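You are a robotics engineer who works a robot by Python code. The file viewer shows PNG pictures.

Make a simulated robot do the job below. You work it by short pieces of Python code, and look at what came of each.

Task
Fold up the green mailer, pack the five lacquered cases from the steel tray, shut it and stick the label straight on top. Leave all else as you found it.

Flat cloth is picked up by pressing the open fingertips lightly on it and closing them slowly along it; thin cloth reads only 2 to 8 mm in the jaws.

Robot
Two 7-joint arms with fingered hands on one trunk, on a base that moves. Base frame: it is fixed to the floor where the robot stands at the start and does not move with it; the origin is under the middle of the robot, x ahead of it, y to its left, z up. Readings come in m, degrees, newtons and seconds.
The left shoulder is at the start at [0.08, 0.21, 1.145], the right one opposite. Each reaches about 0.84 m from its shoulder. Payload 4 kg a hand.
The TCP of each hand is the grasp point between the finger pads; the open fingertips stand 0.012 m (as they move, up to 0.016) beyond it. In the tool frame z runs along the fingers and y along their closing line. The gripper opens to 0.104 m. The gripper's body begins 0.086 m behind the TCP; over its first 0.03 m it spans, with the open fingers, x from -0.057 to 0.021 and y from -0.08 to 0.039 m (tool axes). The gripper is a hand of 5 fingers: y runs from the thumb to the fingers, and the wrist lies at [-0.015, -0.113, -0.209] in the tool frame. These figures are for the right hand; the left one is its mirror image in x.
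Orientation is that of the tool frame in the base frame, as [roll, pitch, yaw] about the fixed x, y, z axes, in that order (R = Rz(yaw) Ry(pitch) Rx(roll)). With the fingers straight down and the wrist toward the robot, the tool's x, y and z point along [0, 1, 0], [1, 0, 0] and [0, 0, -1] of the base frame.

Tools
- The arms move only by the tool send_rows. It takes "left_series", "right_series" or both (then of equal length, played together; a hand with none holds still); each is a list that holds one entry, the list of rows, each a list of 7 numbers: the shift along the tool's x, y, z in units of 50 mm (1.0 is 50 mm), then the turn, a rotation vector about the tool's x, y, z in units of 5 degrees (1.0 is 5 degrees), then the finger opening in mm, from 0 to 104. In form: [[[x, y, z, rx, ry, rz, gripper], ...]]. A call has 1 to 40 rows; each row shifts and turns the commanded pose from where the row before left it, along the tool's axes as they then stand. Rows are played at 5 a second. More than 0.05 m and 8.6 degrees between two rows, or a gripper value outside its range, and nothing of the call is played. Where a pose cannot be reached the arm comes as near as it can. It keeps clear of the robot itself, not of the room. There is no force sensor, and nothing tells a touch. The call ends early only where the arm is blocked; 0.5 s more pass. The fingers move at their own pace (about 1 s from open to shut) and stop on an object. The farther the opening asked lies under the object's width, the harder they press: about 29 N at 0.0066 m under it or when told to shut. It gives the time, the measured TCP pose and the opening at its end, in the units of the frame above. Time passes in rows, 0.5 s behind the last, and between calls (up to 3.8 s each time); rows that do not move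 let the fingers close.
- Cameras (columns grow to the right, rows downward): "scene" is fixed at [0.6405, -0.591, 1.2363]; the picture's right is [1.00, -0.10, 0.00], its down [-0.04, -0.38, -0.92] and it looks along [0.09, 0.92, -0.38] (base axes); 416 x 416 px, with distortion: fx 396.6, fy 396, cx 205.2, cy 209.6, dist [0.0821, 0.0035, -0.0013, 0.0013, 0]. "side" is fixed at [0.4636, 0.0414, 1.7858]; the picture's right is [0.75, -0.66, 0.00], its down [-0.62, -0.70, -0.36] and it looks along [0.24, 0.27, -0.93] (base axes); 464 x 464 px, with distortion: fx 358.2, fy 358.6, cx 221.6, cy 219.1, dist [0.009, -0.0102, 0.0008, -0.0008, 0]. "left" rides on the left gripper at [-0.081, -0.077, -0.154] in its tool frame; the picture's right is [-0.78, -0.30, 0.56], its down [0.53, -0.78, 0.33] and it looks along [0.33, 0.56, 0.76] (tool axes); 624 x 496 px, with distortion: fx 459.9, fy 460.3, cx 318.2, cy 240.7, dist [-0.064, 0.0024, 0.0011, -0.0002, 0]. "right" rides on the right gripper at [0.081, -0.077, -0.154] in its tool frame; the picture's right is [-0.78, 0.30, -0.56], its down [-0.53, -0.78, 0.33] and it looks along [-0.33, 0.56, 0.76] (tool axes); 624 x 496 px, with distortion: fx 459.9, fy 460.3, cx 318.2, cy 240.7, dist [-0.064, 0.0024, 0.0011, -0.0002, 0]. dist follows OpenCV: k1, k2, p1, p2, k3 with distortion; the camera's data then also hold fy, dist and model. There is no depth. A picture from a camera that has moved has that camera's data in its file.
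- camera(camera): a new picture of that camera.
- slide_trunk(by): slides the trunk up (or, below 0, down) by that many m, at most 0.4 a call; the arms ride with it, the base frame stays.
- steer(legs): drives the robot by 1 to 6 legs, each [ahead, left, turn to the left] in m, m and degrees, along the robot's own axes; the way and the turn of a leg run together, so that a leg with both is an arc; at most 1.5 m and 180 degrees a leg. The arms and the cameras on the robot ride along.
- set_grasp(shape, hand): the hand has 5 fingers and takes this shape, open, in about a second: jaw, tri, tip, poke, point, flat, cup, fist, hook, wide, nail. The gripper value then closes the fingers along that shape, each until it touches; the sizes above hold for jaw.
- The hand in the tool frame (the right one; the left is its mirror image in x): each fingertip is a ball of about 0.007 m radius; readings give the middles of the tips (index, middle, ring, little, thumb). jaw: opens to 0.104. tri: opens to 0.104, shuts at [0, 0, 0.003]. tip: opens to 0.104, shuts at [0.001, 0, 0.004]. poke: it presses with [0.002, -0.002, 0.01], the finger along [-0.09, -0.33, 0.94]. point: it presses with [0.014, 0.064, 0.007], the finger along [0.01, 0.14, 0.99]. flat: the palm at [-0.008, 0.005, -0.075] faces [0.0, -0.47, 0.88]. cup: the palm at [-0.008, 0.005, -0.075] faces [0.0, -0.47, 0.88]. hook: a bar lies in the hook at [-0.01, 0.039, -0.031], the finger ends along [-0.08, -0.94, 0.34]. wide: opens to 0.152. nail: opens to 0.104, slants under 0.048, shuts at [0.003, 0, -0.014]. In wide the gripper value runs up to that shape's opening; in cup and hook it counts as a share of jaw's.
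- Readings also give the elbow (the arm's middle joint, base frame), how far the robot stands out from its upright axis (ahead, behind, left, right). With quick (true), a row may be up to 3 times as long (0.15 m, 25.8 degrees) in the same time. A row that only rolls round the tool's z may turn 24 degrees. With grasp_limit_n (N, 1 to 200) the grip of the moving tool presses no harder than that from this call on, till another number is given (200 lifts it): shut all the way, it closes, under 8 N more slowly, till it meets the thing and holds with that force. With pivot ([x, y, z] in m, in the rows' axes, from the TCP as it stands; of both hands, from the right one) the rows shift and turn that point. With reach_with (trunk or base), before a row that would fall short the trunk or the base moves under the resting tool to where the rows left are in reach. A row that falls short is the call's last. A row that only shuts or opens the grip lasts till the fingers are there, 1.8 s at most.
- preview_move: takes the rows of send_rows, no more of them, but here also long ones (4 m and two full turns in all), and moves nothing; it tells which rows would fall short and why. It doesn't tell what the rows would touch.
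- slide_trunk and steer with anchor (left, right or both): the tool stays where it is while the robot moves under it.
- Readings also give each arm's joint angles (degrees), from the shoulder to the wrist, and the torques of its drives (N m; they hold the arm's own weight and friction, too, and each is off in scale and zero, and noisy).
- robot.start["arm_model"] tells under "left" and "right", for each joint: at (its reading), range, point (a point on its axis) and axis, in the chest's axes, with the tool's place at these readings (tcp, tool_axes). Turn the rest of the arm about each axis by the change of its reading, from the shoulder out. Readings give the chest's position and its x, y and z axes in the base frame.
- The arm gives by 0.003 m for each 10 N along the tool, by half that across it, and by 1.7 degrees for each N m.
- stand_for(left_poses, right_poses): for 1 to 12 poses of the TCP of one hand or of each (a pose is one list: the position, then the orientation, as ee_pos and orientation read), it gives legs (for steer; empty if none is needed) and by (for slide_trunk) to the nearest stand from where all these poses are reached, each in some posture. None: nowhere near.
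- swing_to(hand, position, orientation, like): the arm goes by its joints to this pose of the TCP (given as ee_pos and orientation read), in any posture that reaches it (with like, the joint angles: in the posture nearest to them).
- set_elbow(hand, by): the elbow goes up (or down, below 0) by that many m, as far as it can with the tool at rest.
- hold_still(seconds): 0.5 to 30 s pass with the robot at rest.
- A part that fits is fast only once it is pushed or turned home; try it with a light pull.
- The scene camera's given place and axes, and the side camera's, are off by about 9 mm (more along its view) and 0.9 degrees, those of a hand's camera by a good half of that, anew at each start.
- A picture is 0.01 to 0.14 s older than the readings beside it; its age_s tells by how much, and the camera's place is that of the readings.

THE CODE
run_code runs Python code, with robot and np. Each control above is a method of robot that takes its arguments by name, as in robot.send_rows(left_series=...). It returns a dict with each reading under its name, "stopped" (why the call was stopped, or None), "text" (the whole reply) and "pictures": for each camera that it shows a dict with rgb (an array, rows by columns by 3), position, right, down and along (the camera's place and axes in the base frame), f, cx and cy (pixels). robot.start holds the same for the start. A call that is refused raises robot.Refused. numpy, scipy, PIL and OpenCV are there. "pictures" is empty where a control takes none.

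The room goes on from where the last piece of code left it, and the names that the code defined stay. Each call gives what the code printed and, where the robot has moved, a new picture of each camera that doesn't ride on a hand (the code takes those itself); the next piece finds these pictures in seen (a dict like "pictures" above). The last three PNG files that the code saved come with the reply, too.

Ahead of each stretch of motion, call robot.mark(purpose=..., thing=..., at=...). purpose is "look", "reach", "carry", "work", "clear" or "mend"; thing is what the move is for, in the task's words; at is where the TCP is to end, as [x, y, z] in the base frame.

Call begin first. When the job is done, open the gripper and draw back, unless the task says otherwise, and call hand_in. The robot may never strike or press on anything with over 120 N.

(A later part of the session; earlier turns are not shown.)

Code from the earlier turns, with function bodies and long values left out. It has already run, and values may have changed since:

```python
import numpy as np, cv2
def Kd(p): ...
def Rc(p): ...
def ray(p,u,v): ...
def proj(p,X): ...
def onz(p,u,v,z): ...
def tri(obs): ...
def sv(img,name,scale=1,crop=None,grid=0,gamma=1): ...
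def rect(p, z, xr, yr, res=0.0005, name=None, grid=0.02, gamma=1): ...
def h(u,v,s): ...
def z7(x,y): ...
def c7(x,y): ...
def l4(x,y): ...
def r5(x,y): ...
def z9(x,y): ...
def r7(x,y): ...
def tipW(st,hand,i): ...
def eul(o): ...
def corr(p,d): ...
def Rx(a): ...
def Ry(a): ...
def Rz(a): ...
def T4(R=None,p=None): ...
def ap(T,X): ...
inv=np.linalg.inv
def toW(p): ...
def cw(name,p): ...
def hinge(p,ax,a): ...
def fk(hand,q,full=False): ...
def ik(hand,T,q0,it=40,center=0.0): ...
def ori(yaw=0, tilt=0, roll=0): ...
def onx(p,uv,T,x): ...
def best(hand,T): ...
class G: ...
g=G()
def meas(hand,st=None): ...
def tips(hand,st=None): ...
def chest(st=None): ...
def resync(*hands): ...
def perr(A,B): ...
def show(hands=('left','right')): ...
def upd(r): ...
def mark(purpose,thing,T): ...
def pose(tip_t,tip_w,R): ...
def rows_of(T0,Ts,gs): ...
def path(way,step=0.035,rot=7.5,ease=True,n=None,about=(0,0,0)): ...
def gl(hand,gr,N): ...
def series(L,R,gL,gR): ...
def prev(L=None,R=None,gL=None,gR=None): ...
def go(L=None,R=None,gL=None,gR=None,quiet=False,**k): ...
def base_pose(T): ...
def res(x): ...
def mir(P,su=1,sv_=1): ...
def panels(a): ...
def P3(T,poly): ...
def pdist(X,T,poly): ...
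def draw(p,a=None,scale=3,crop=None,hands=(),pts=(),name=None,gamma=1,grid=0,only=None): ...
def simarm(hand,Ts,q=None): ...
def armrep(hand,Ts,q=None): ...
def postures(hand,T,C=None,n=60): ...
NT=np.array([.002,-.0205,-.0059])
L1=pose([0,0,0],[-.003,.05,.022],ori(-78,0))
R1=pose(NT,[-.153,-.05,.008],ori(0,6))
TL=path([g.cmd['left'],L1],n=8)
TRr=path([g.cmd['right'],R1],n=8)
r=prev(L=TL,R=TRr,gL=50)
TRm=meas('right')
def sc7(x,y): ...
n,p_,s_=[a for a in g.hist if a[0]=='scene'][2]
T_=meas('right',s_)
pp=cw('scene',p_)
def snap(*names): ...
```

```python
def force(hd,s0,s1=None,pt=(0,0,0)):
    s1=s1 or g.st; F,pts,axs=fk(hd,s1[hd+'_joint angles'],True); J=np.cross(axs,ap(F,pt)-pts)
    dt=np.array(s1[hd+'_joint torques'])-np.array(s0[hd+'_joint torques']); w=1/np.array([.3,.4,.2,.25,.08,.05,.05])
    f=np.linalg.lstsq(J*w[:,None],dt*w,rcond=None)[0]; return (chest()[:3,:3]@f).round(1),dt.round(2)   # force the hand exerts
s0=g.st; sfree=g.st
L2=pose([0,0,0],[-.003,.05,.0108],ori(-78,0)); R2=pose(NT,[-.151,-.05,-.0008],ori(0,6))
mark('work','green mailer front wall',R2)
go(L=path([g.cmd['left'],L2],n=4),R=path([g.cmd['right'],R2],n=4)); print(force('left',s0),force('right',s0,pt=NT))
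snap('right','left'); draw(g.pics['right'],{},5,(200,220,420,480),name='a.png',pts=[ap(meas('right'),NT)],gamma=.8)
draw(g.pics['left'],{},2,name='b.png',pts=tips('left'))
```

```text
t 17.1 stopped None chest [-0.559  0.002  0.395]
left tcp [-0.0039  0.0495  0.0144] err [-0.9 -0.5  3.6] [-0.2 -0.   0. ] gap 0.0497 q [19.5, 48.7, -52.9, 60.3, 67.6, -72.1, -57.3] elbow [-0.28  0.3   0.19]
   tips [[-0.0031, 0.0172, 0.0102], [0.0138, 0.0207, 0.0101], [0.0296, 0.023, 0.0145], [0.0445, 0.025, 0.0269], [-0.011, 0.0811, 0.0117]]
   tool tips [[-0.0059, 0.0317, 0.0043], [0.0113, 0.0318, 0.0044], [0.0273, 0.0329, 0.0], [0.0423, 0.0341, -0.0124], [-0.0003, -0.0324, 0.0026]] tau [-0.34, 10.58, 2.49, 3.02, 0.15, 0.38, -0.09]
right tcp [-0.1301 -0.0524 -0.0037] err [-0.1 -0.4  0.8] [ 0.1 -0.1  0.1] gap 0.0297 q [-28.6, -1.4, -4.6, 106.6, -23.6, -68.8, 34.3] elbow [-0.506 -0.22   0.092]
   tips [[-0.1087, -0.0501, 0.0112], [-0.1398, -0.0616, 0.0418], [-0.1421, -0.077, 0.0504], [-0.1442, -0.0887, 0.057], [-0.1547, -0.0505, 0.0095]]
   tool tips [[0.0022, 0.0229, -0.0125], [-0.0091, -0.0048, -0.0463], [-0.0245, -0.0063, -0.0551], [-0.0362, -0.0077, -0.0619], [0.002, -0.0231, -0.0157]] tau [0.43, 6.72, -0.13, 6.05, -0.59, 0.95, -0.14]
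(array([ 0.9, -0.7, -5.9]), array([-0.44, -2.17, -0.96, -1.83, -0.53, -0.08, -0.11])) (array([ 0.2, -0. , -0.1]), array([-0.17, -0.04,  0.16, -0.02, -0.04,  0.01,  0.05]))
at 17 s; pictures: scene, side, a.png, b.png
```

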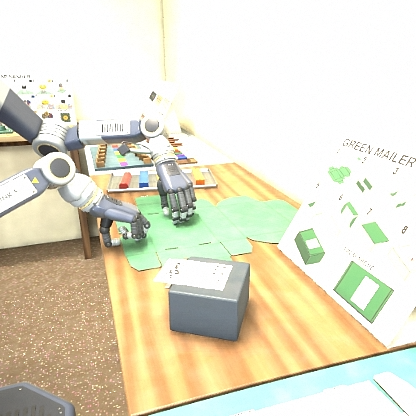

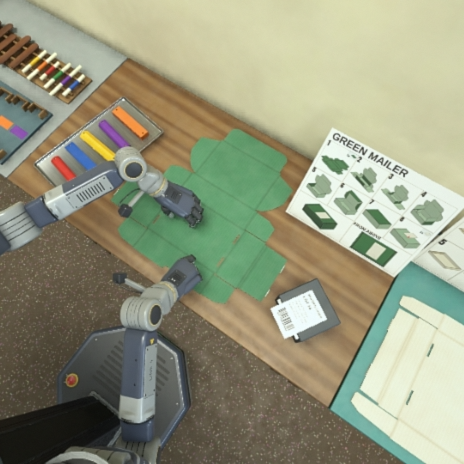

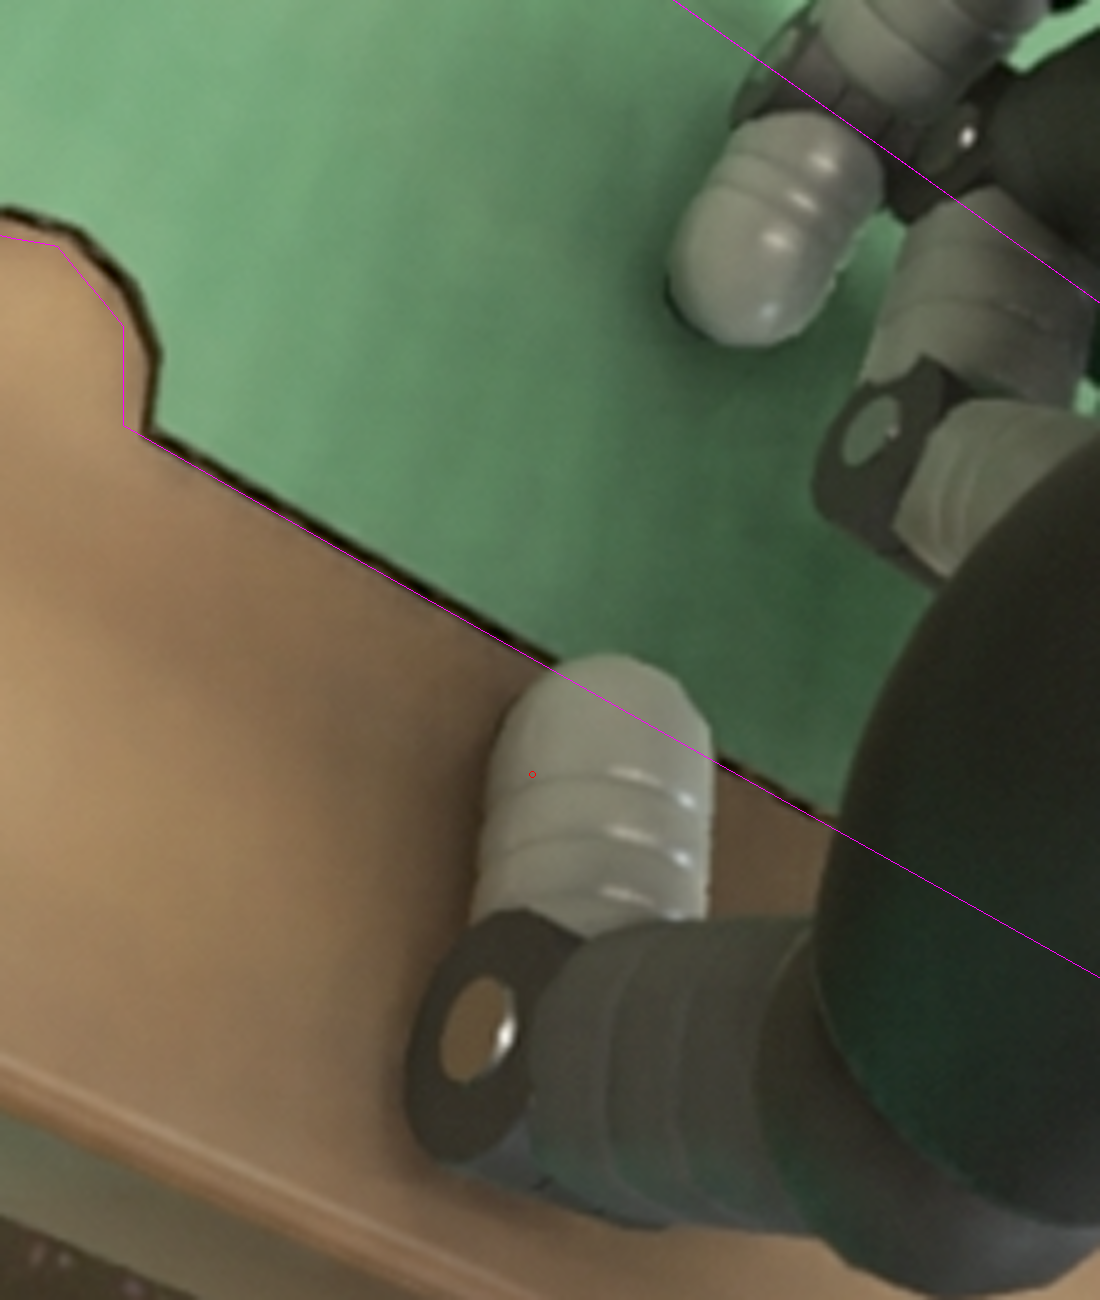

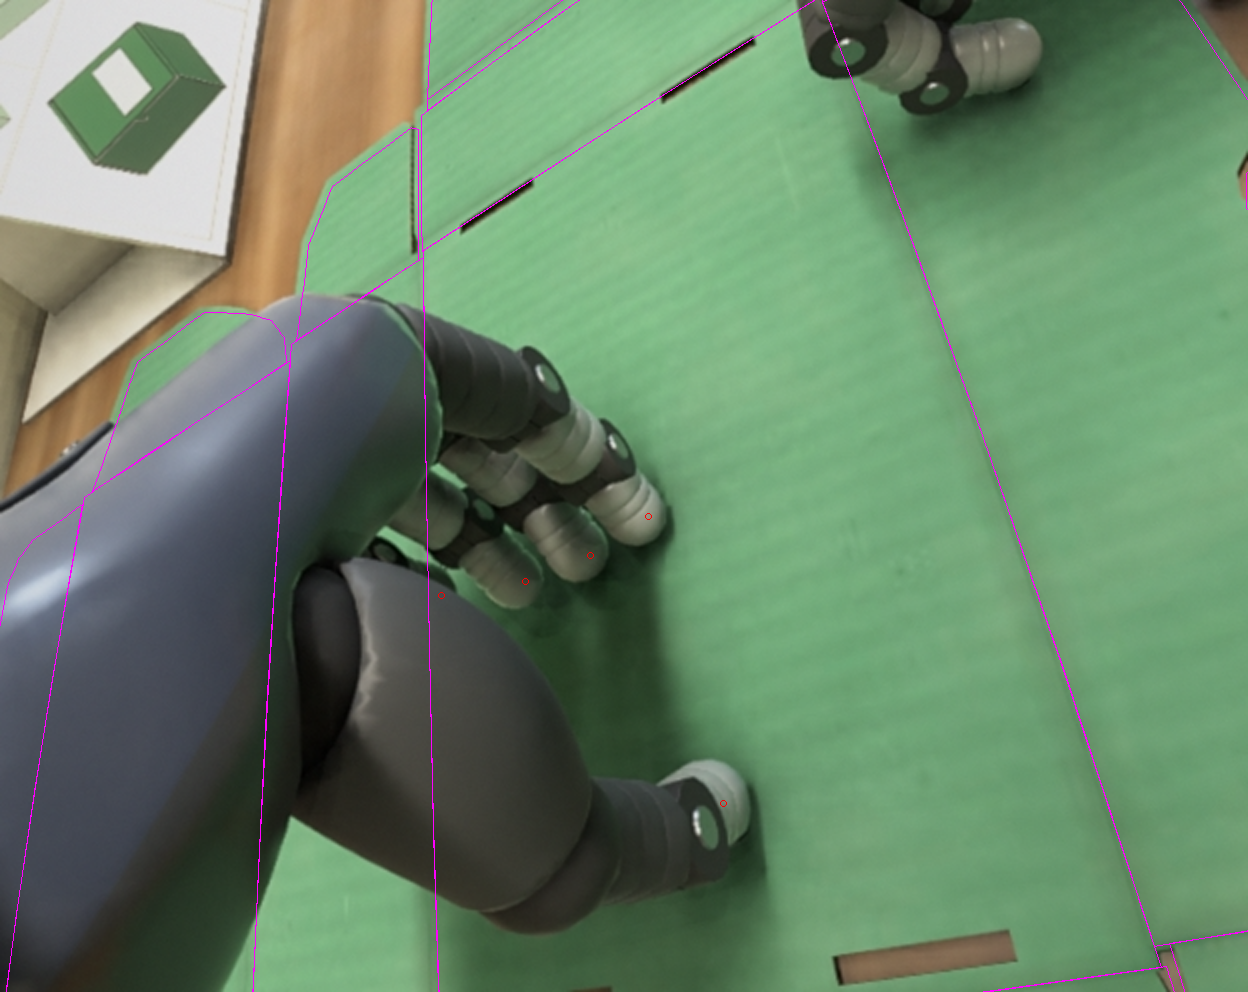

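```python
CT=np.array([.002,-.0231,-.0157])
for n,p_,s_ in g.hist[-6:]:
    if n in('left','right') and n+'_ee_pos' in s_: print(n,ap(inv(T4(eul(s_[n+'_orientation']),s_[n+'_ee_pos'])),p_['position']).round(4))
Ro=ori(0,6)
Ts=[pose(CT,[u,-.05,z],Ro) for u,z in [(-.1535,.0072),(-.151,.0068),(-.148,.0068),(-.145,.0068),(-.1425,.0068)]]
s1=g.st; go(R=Ts); print(force('left',sfree),force('right',sfree,pt=NT))
snap('right','left'); draw(g.pics['right'],{},5,(200,220,420,480),name='a.png',pts=[ap(meas('right'),NT)],gamma=.8)
draw(g.pics['left'],{},2,name='b.png',pts=tips('left'))
```

```text
right [ 0.0816 -0.0752 -0.1544]
left [-0.0798 -0.0775 -0.1536]
t 18.4 stopped None chest [-0.56   0.003  0.395]
right tcp [-0.1177 -0.053  -0.0047] err [ 0.2 -1.   1.7] [ 0.1 -0.1  0.1] gap 0.0305 q [-27.9, 0.5, -3.9, 104.6, -22.6, -68.2, 33.0] elbow [-0.498 -0.216  0.096]
   tips [[-0.0963, -0.0508, 0.0102], [-0.1274, -0.0622, 0.0408], [-0.1298, -0.0776, 0.0494], [-0.1318, -0.0893, 0.056], [-0.1428, -0.0514, 0.0073]]
   tool tips [[0.0022, 0.0229, -0.0125], [-0.0091, -0.0048, -0.0463], [-0.0245, -0.0063, -0.0551], [-0.0362, -0.0077, -0.0619], [0.0017, -0.0237, -0.0146]] tau [1.01, 7.44, -0.05, 5.22, -0.58, 1.29, -0.15]
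(array([-0.5, -0.6, -6.9]), array([ 0.  , -3.62, -1.48, -2.08, -0.43, -0.41, -0.05])) (array([ 3.5,  0.9, -2.9]), array([ 0.41,  0.68,  0.24, -0.85, -0.03,  0.35,  0.04]))
at 18 s; pictures: scene, side, a.png, b.png
```

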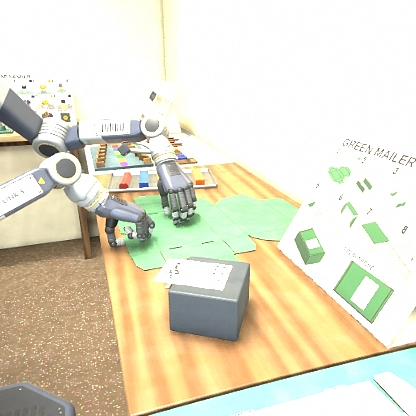

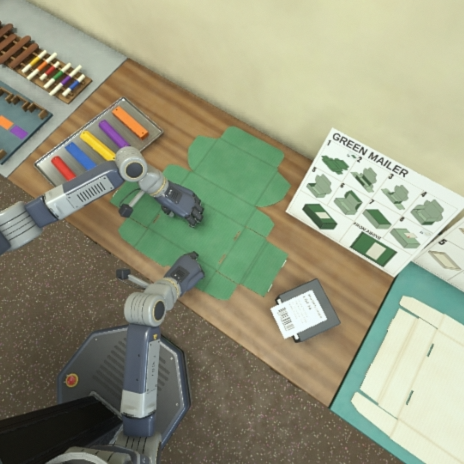

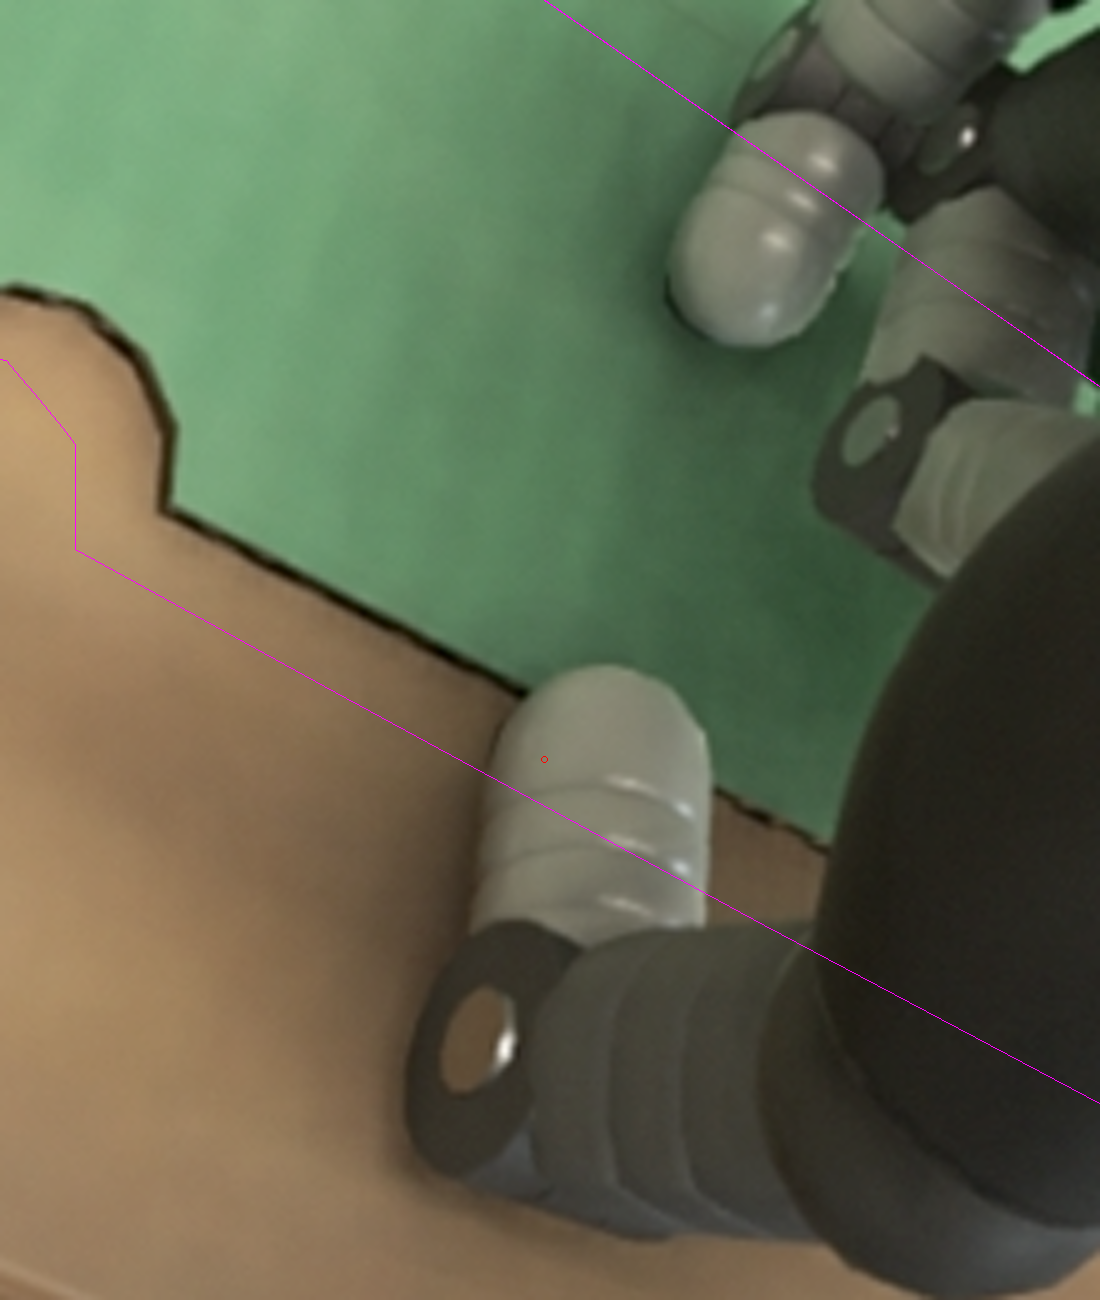

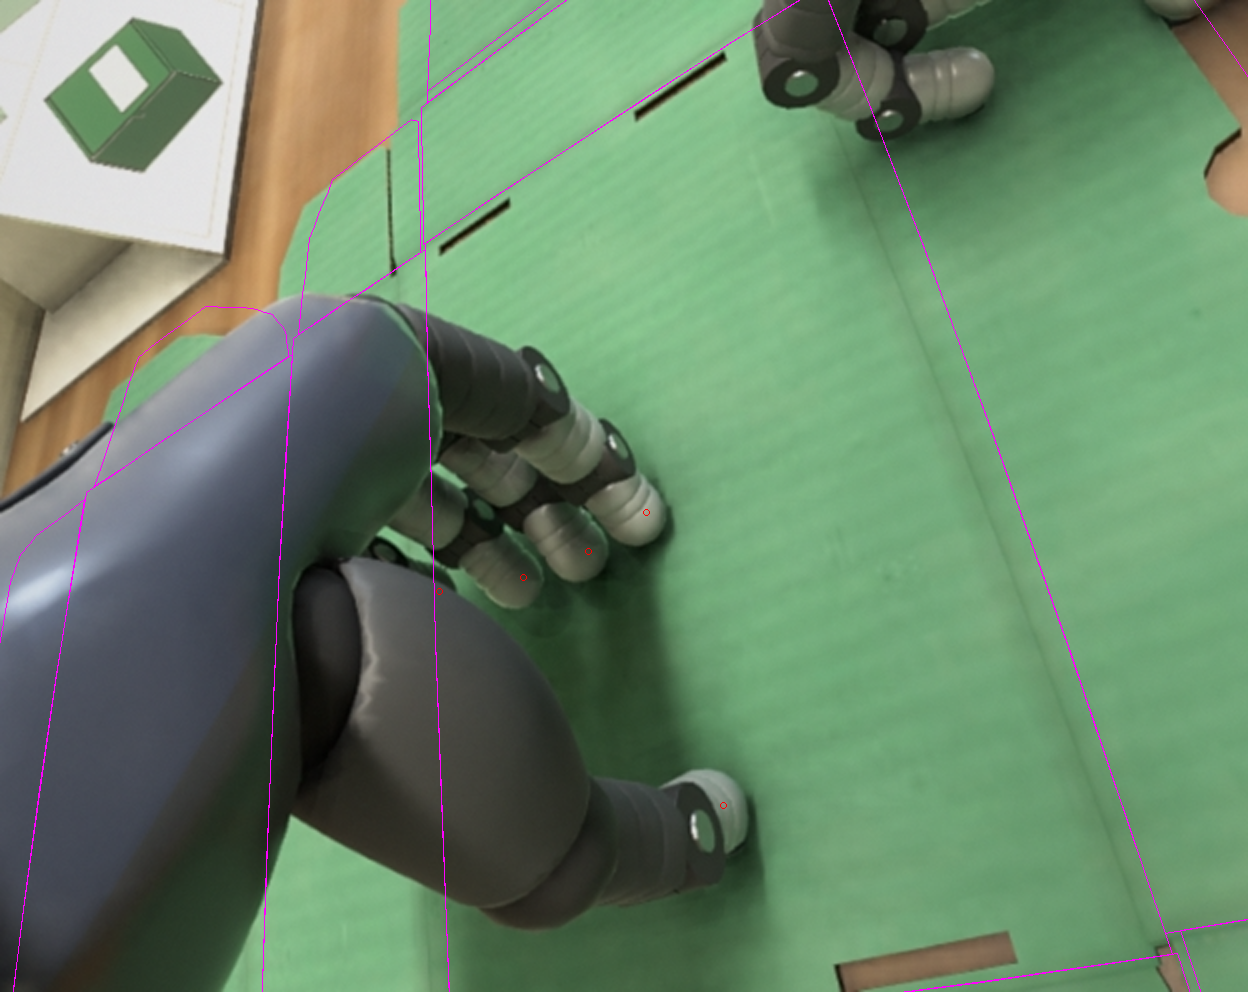

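```python
p=g.pics['right']
def r5b(x,y): return (200+(x+.5)/5-.5,220+(y+.5)/5-.5)
for uv in [(165,505),(520,688),(722,785),(825,848)]: print(onz(p,*r5b(*uv),.002).round(4))
o,d=ray(p,*r5b(603,775)); print('thumb ball',onz(p,*r5b(603,775),.0085).round(4),tips('right')[4])
sv(p['rgb'],'a.png',14,(280,335,370,410),gamma=.7)
sv(g.pics['left']['rgb'],'b.png',10,(540,0,624,110),gamma=.7)
snap('side','scene')
rect(g.pics['side'],0.0015,(-0.22,0.42),(-0.40,0.40),0.0007,'c.png')
```

```text
[-0.1373 -0.0144  0.002 ]
[-0.1361 -0.0457  0.002 ]
[-0.1348 -0.0654  0.002 ]
[-0.1353 -0.0765  0.002 ]
thumb ball [-0.1423 -0.0507  0.0085] [-0.14282684 -0.05137728  0.00730182]
at 18 s; pictures: a.png, b.png, c.png
```

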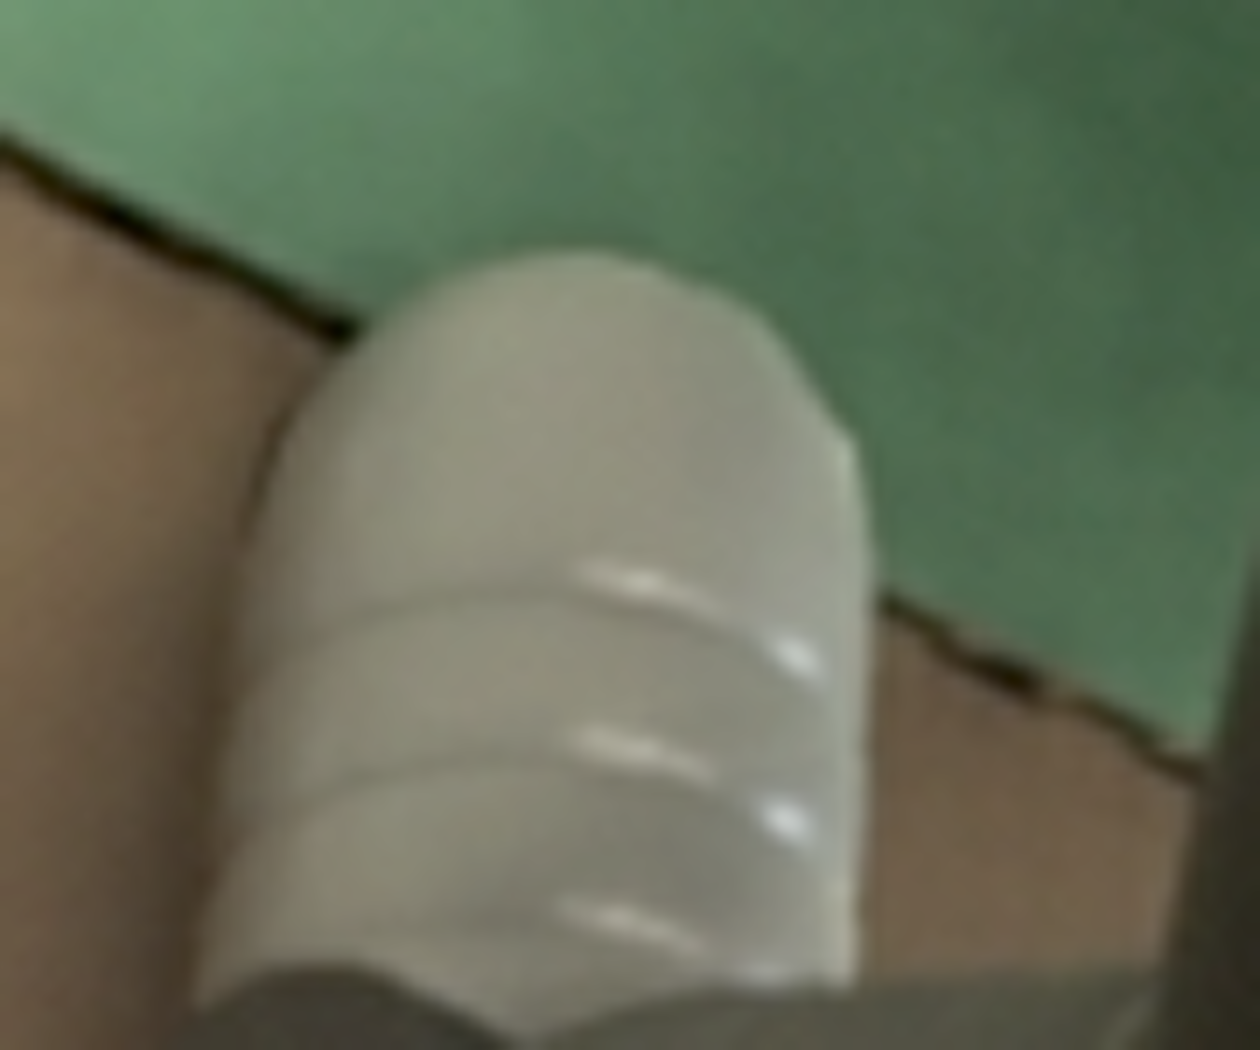

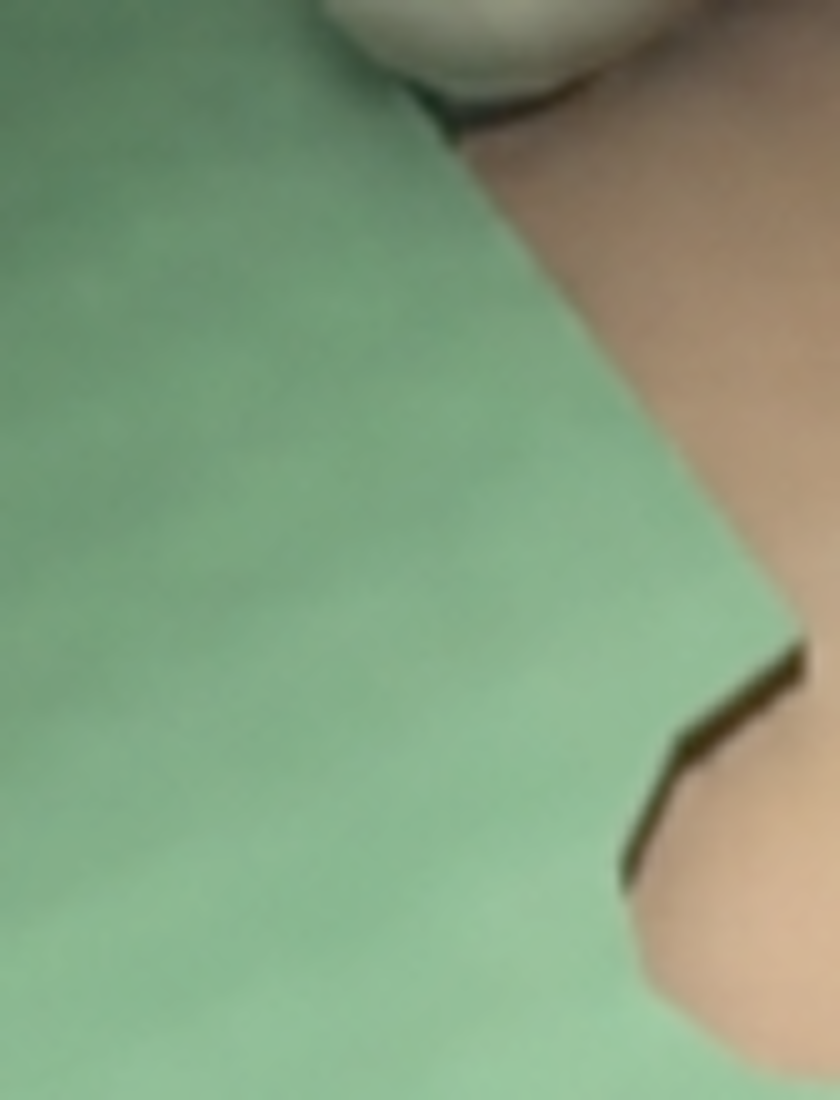

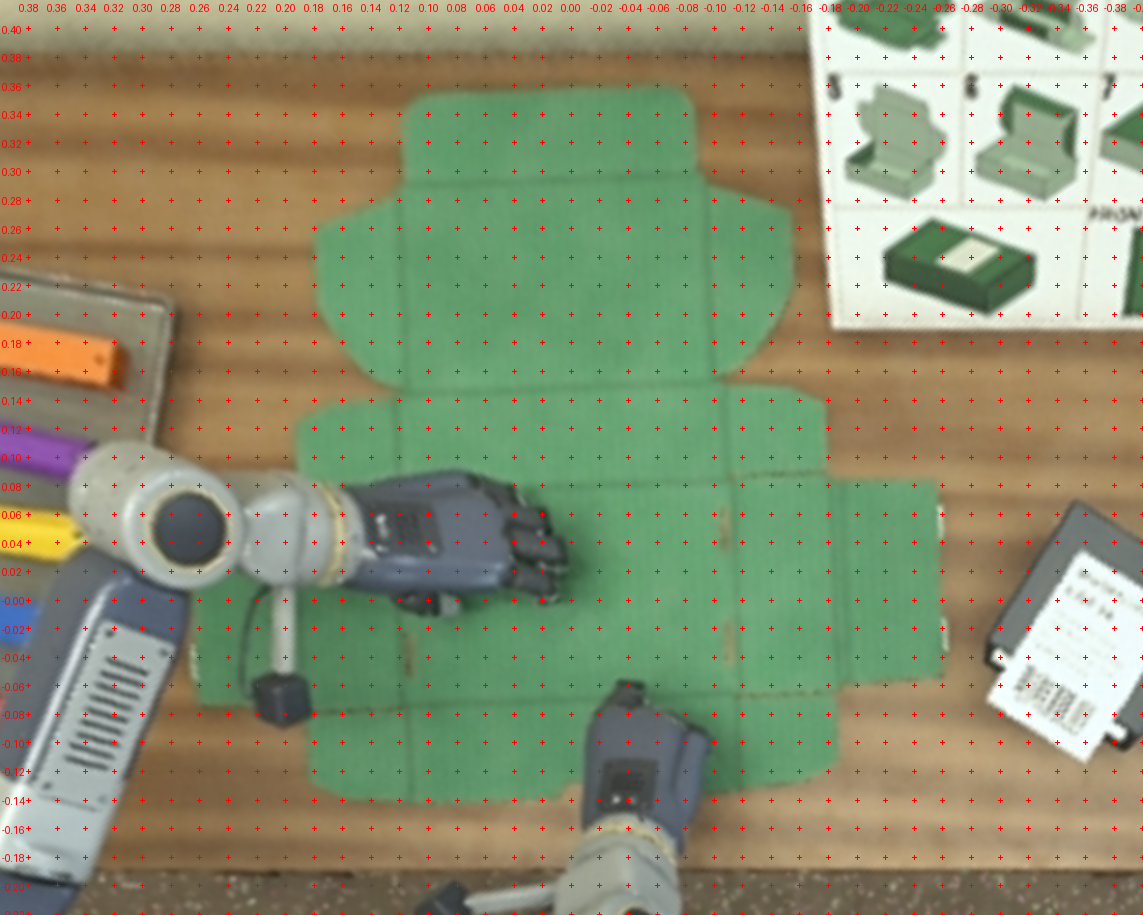

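```python
Ts=[pose(CT,[-.1425+.068*(1-np.cos(np.radians(a)))+.0003,-.05,.0068+.068*np.sin(np.radians(a))],Ro) for a in (2,5,9,13,16)]
go(R=Ts); print(force('left',sfree),force('right',sfree,pt=NT))
snap(); sv(g.pics['right']['rgb'],'a.png',2); sv(g.pics['left']['rgb'],'b.png',2)
```

```text
t 19.9 stopped None chest [-0.559  0.003  0.395]
right tcp [-0.1151 -0.0529  0.0127] err [-0.2 -0.9  0.4] [ 0.1 -0.2  0.1] gap 0.0293 q [-27.7, 2.2, -3.9, 106.5, -21.9, -71.4, 31.4] elbow [-0.487 -0.211  0.091]
   tips [[-0.0937, -0.0506, 0.0276], [-0.1249, -0.0621, 0.0582], [-0.1273, -0.0775, 0.0668], [-0.1294, -0.0892, 0.0733], [-0.1394, -0.0503, 0.025]]
   tool tips [[0.0022, 0.0229, -0.0125], [-0.0091, -0.0048, -0.0463], [-0.0245, -0.0063, -0.0551], [-0.0362, -0.0077, -0.0619], [0.0027, -0.0228, -0.0148]] tau [0.64, 7.22, -0.11, 6.21, -0.39, 0.84, -0.21]
(array([ 0.3, -0.4, -7.4]), array([-0.5 , -2.57, -1.72, -1.79, -0.78, -0.3 , -0.04])) (array([-0.9, -0.1,  0.5]), array([ 0.04,  0.46,  0.18,  0.14,  0.16, -0.1 , -0.02]))
at 20 s; pictures: scene, side, a.png, b.png
```

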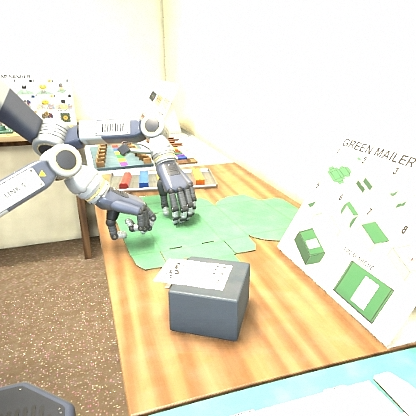

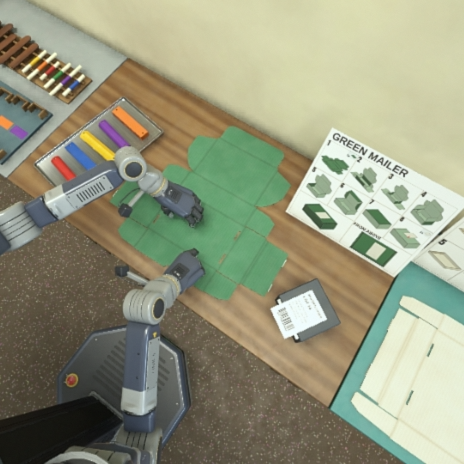

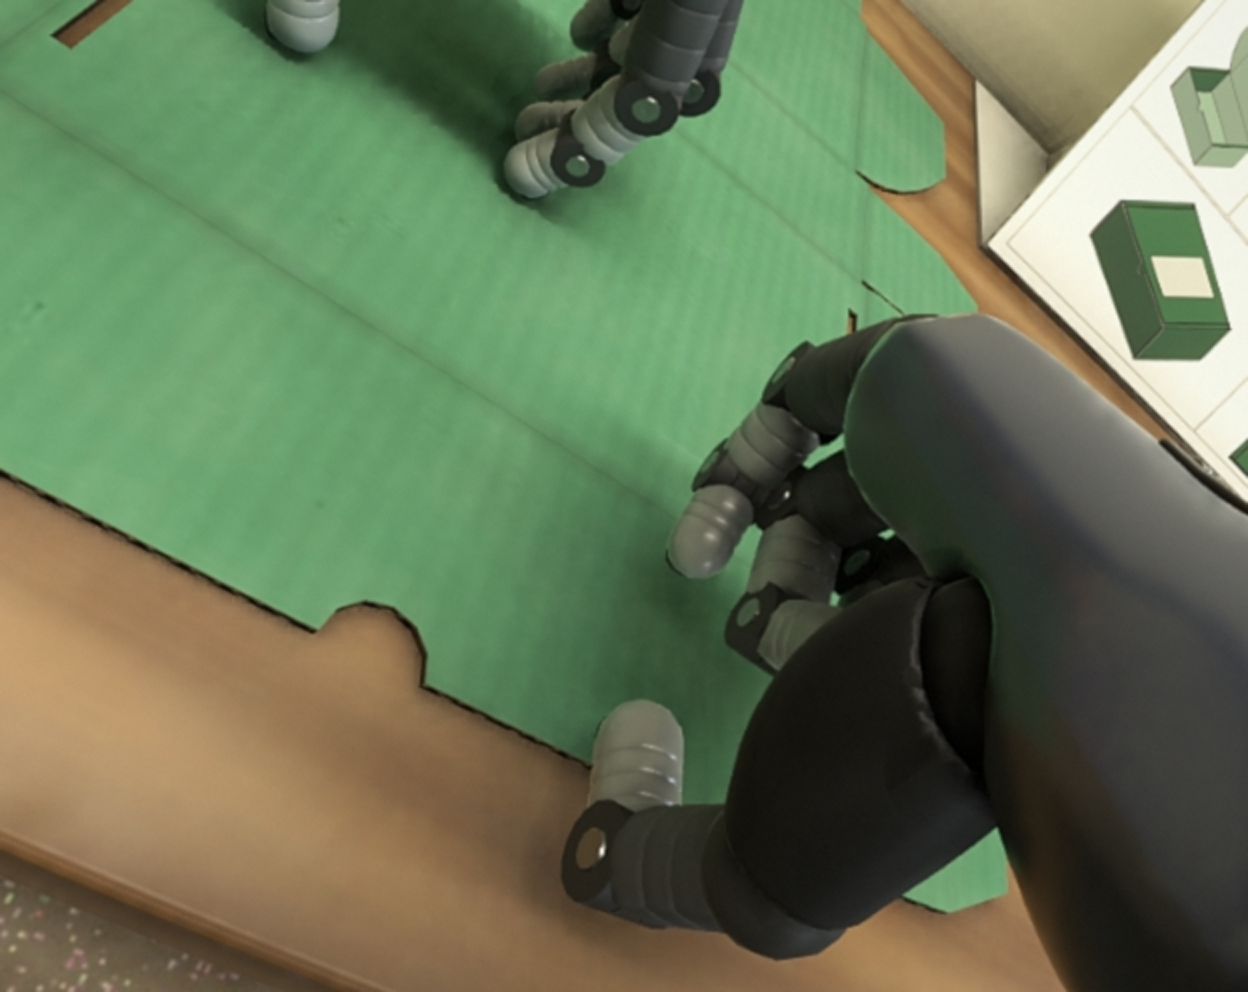

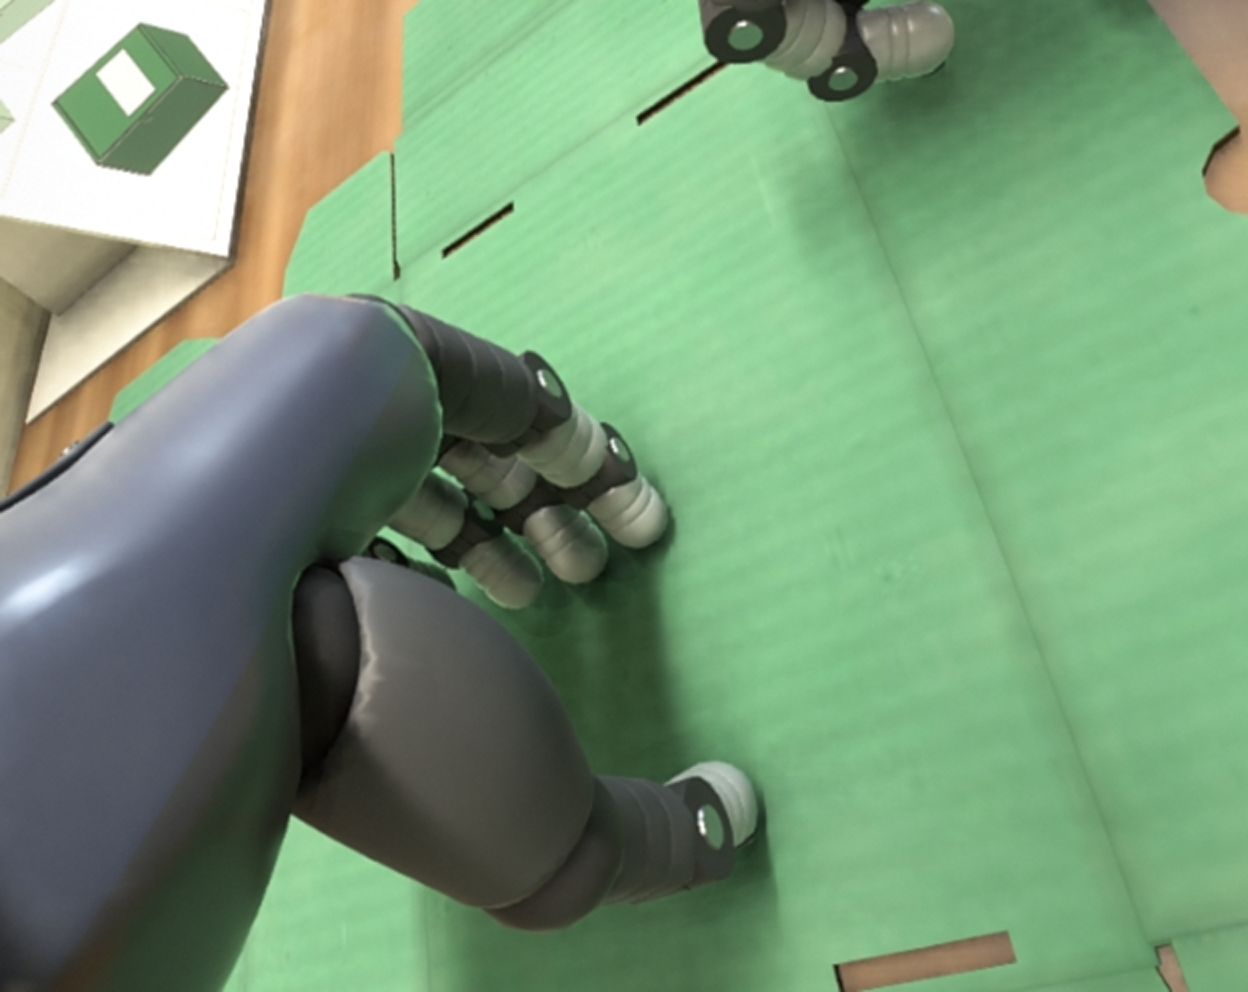

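```python
TLm=meas('left')
for n,cam,uv,xx in [('iPIP','left',(548,384),-.015),('iDIP','left',(619,447),-.014),('tIP','left',(708,828),-.009),('tMCP','left',(548,872),0),('rPIP?','left',(483,512),.02),('iPIP','right',(646,108),-.015),('iDIP','right',(577,163),-.014),('mPIP','right',(694,92),.003),('itip','right',(528,172),-.006)]:
    print(n,cam,onx(g.pics[cam],h(*uv,2),TLm,xx))
open('lib5.py','w').write('''
MCP=np.array([[.008,.034,-.080],[-.010,.040,-.085],[-.028,.033,-.084],[-.046,.0215,-.084]])
CURL=[[[-.009,.030,-.035],[-.009,.004,-.034],[-.009,-.0045,-.047]],[[-.025,.023,-.041],[-.025,-.001,-.040],[-.0245,-.0063,-.055]],[[-.039,.016,-.048],[-.037,-.003,-.047],[-.036,-.008,-.061]]]
HT={'jaw':{104:([[[.006,.049,-.037],[.006,.055,-.013],[.006,.059,.003]],[[-.011,.0656,-.041],[-.011,.068,-.012],[-.011,.059,.004]],[[-.028,.055,-.043],[-.028,.062,-.016],[-.028,.06,0]],[[-.044,.037,-.049],[-.043,.048,-.031],[-.043,.057,-.019]]],[[0,-.041,-.05],[0,-.052,-.018],[0,-.059,.002]]),
 50:([[[.006,.045,-.036],[.006,.041,-.011],[.006,.032,.004]],[[-.011,.055,-.037],[-.011,.045,-.009],[-.011,.032,.004]],[[-.028,.046,-.040],[-.028,.041,-.013],[-.027,.033,0]],[[-.044,.033,-.048],[-.043,.034,-.027],[-.042,.034,-.0124]]],[[0,-.039,-.051],[0,-.039,-.018],[0,-.0324,.0026]]),
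 0:([[[.006,.031,-.033],[.006,.020,-.009],[.006,.007,.004]],[[-.011,.040,-.034],[-.011,.023,-.007],[-.011,.007,.004]],[[-.028,.032,-.038],[-.028,.020,-.012],[-.027,.008,0]],[[-.044,.022,-.046],[-.043,.017,-.026],[-.042,.010,-.012]]],[[0,-.028,-.048],[0,-.021,-.015],[0,-.008,.003]])}}
HT['tip']={k:([[[a[0]-.0045,a[1],a[2]] for a in v[0][0]]]+CURL,v[1]) for k,v in HT['jaw'].items()}
HT['nail']={104:HT['tip'][104],30:([[[.003,.051,-.042],[.0025,.039,-.0215],[.0022,.0225,-.014]]]+CURL,[[.002,-.047,-.058],[.002,-.045,-.023],[.002,-.0231,-.0155]])}
def chain(ps,rs,d=.004):
    X=[];R=[]
    for i in range(len(ps)-1):
        n=max(2,int(np.linalg.norm(np.subtract(ps[i+1],ps[i]))/max(d,rs[i]*.5))+1)
        X+=list(np.linspace(ps[i],ps[i+1],n)); R+=list(np.linspace(rs[i],rs[i+1],n))
    return X,R
def handT(hand,shape,op):
    tb=HT[shape]; ks=sorted(tb); op=np.clip(op,ks[0],ks[-1]); i=max(0,min(len(ks)-2,np.searchsorted(ks,op)-1))
    if len(ks)==1: F,Th=np.array(tb[ks[0]][0]),np.array(tb[ks[0]][1])
    else:
        t=(op-ks[i])/(ks[i+1]-ks[i]); F=(1-t)*np.array(tb[ks[i]][0])+t*np.array(tb[ks[i+1]][0]); Th=(1-t)*np.array(tb[ks[i]][1])+t*np.array(tb[ks[i+1]][1])
    X=[];R=[];N=[]
    def add(n,ps,rs):
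        x,r=chain(ps,rs); X.extend(x); R.extend(r); N.extend([n]*len(x))
    for k,n in enumerate('imrl'):
        add(n+'1',[MCP[k],F[k][0]],[.0095,.009]); add(n+'2',[F[k][0],F[k][1]],[.009,.008]); add(n+'3',[F[k][1],F[k][2]],[.008,.007])
        add('palm',[MCP[k]+[0,-.006,-.005],[-.015+(MCP[k][0]+.019)*.6,-.042,-.125]],[.013,.017])
    add('t0',[[0,-.022,-.088],(np.array([0,-.022,-.088])+Th[0])/2,Th[0]],[.018,.017,.011]); add('t2',[Th[0],Th[1]],[.011,.009]); add('t3',[Th[1],Th[2]],[.0085,.0075])
    add('wrist',[[-.015,-.06,-.139],[-.015,-.113,-.209]],[.038,.05]); add('cam',[[.02,-.08,-.165],[.075,-.08,-.165]],[.009,.009]); add('cam',[[.084,-.083,-.163],[.084,-.083,-.164]],[.021,.021])
    X=np.array(X)
    if hand=='left': X=X*[-1,1,1]
    return X,np.array(R),np.array(N)
def hand(hd,T,shape,op):
    X,R,N=handT(hd,shape,op); return ap(T,X),R,N
UE=-.19
def boxd(X,c,yaw,hs):
    Y=np.abs((X-np.array(c))@Rz(yaw))-np.array(hs); return np.linalg.norm(np.maximum(Y,0),axis=1)+np.minimum(Y.max(1),0)
ENV={'table':([.1,0,-.0145],0,[.29,1.2,.015]),'disp':([-.025,-.356,.037],-32,[.061,.061,.037]),'tray':([.048,.405,.008],-9.5,[.18,.1,.018]),'wall':([.485,0,.3],0,[.1,2,.5])}
def clear(H,a=None,other=None,lim=.012,env=True):
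    X,R,N=H; out={}
    def put(k,d):
        i=d.argmin()
        if d[i]<lim: out[k]=(str(N[i]),round(float(d[i])*1e3,1))
    if a is not None:
        for k,(T,poly) in panels(a).items(): put(k,pdist(X,T,poly)-R)
    if env:
        for k,e in ENV.items(): put(k,boxd(X,*e)-R)
        put('sheet',np.maximum(X[:,1]+.18,np.maximum((.19-X[:,0])*.87+X[:,2]*.5,X[:,2]-.24))-R)
    if other is not None:
        d=np.linalg.norm(X[:,None]-other[0][None],axis=2)-R[:,None]-other[1][None]; i,j=np.unravel_index(d.argmin(),d.shape)
        if d[i,j]<.035: out['other']=(str(N[i]),str(other[2][j]),round(float(d[i,j])*1e3,1))
    return out
''')
exec(open('lib5.py').read())
HL=hand('left',meas('left'),'jaw',50); HR=hand('right',meas('right'),'nail',30)
draw(g.pics['scene'],None,6,(40,90,260,290),hands=[HL,HR],name='a.png',gamma=1.3)
draw(g.pics['side'],None,6,(90,130,260,350),hands=[HL,HR],name='b.png')
```

```text
iPIP left [-0.015  0.042 -0.037]
iDIP left [-0.014   0.0376 -0.0138]
tIP left [-0.009  -0.0421 -0.0222]
tMCP left [ 0.     -0.0458 -0.0532]
rPIP? left [ 0.02    0.0409 -0.0189]
iPIP right [-0.015   0.0426 -0.0346]
iDIP right [-0.014   0.0386 -0.0107]
mPIP right [ 0.003   0.0558 -0.0352]
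itip right [-0.006   0.0325  0.0054]
at 20 s; pictures: a.png, b.png
```

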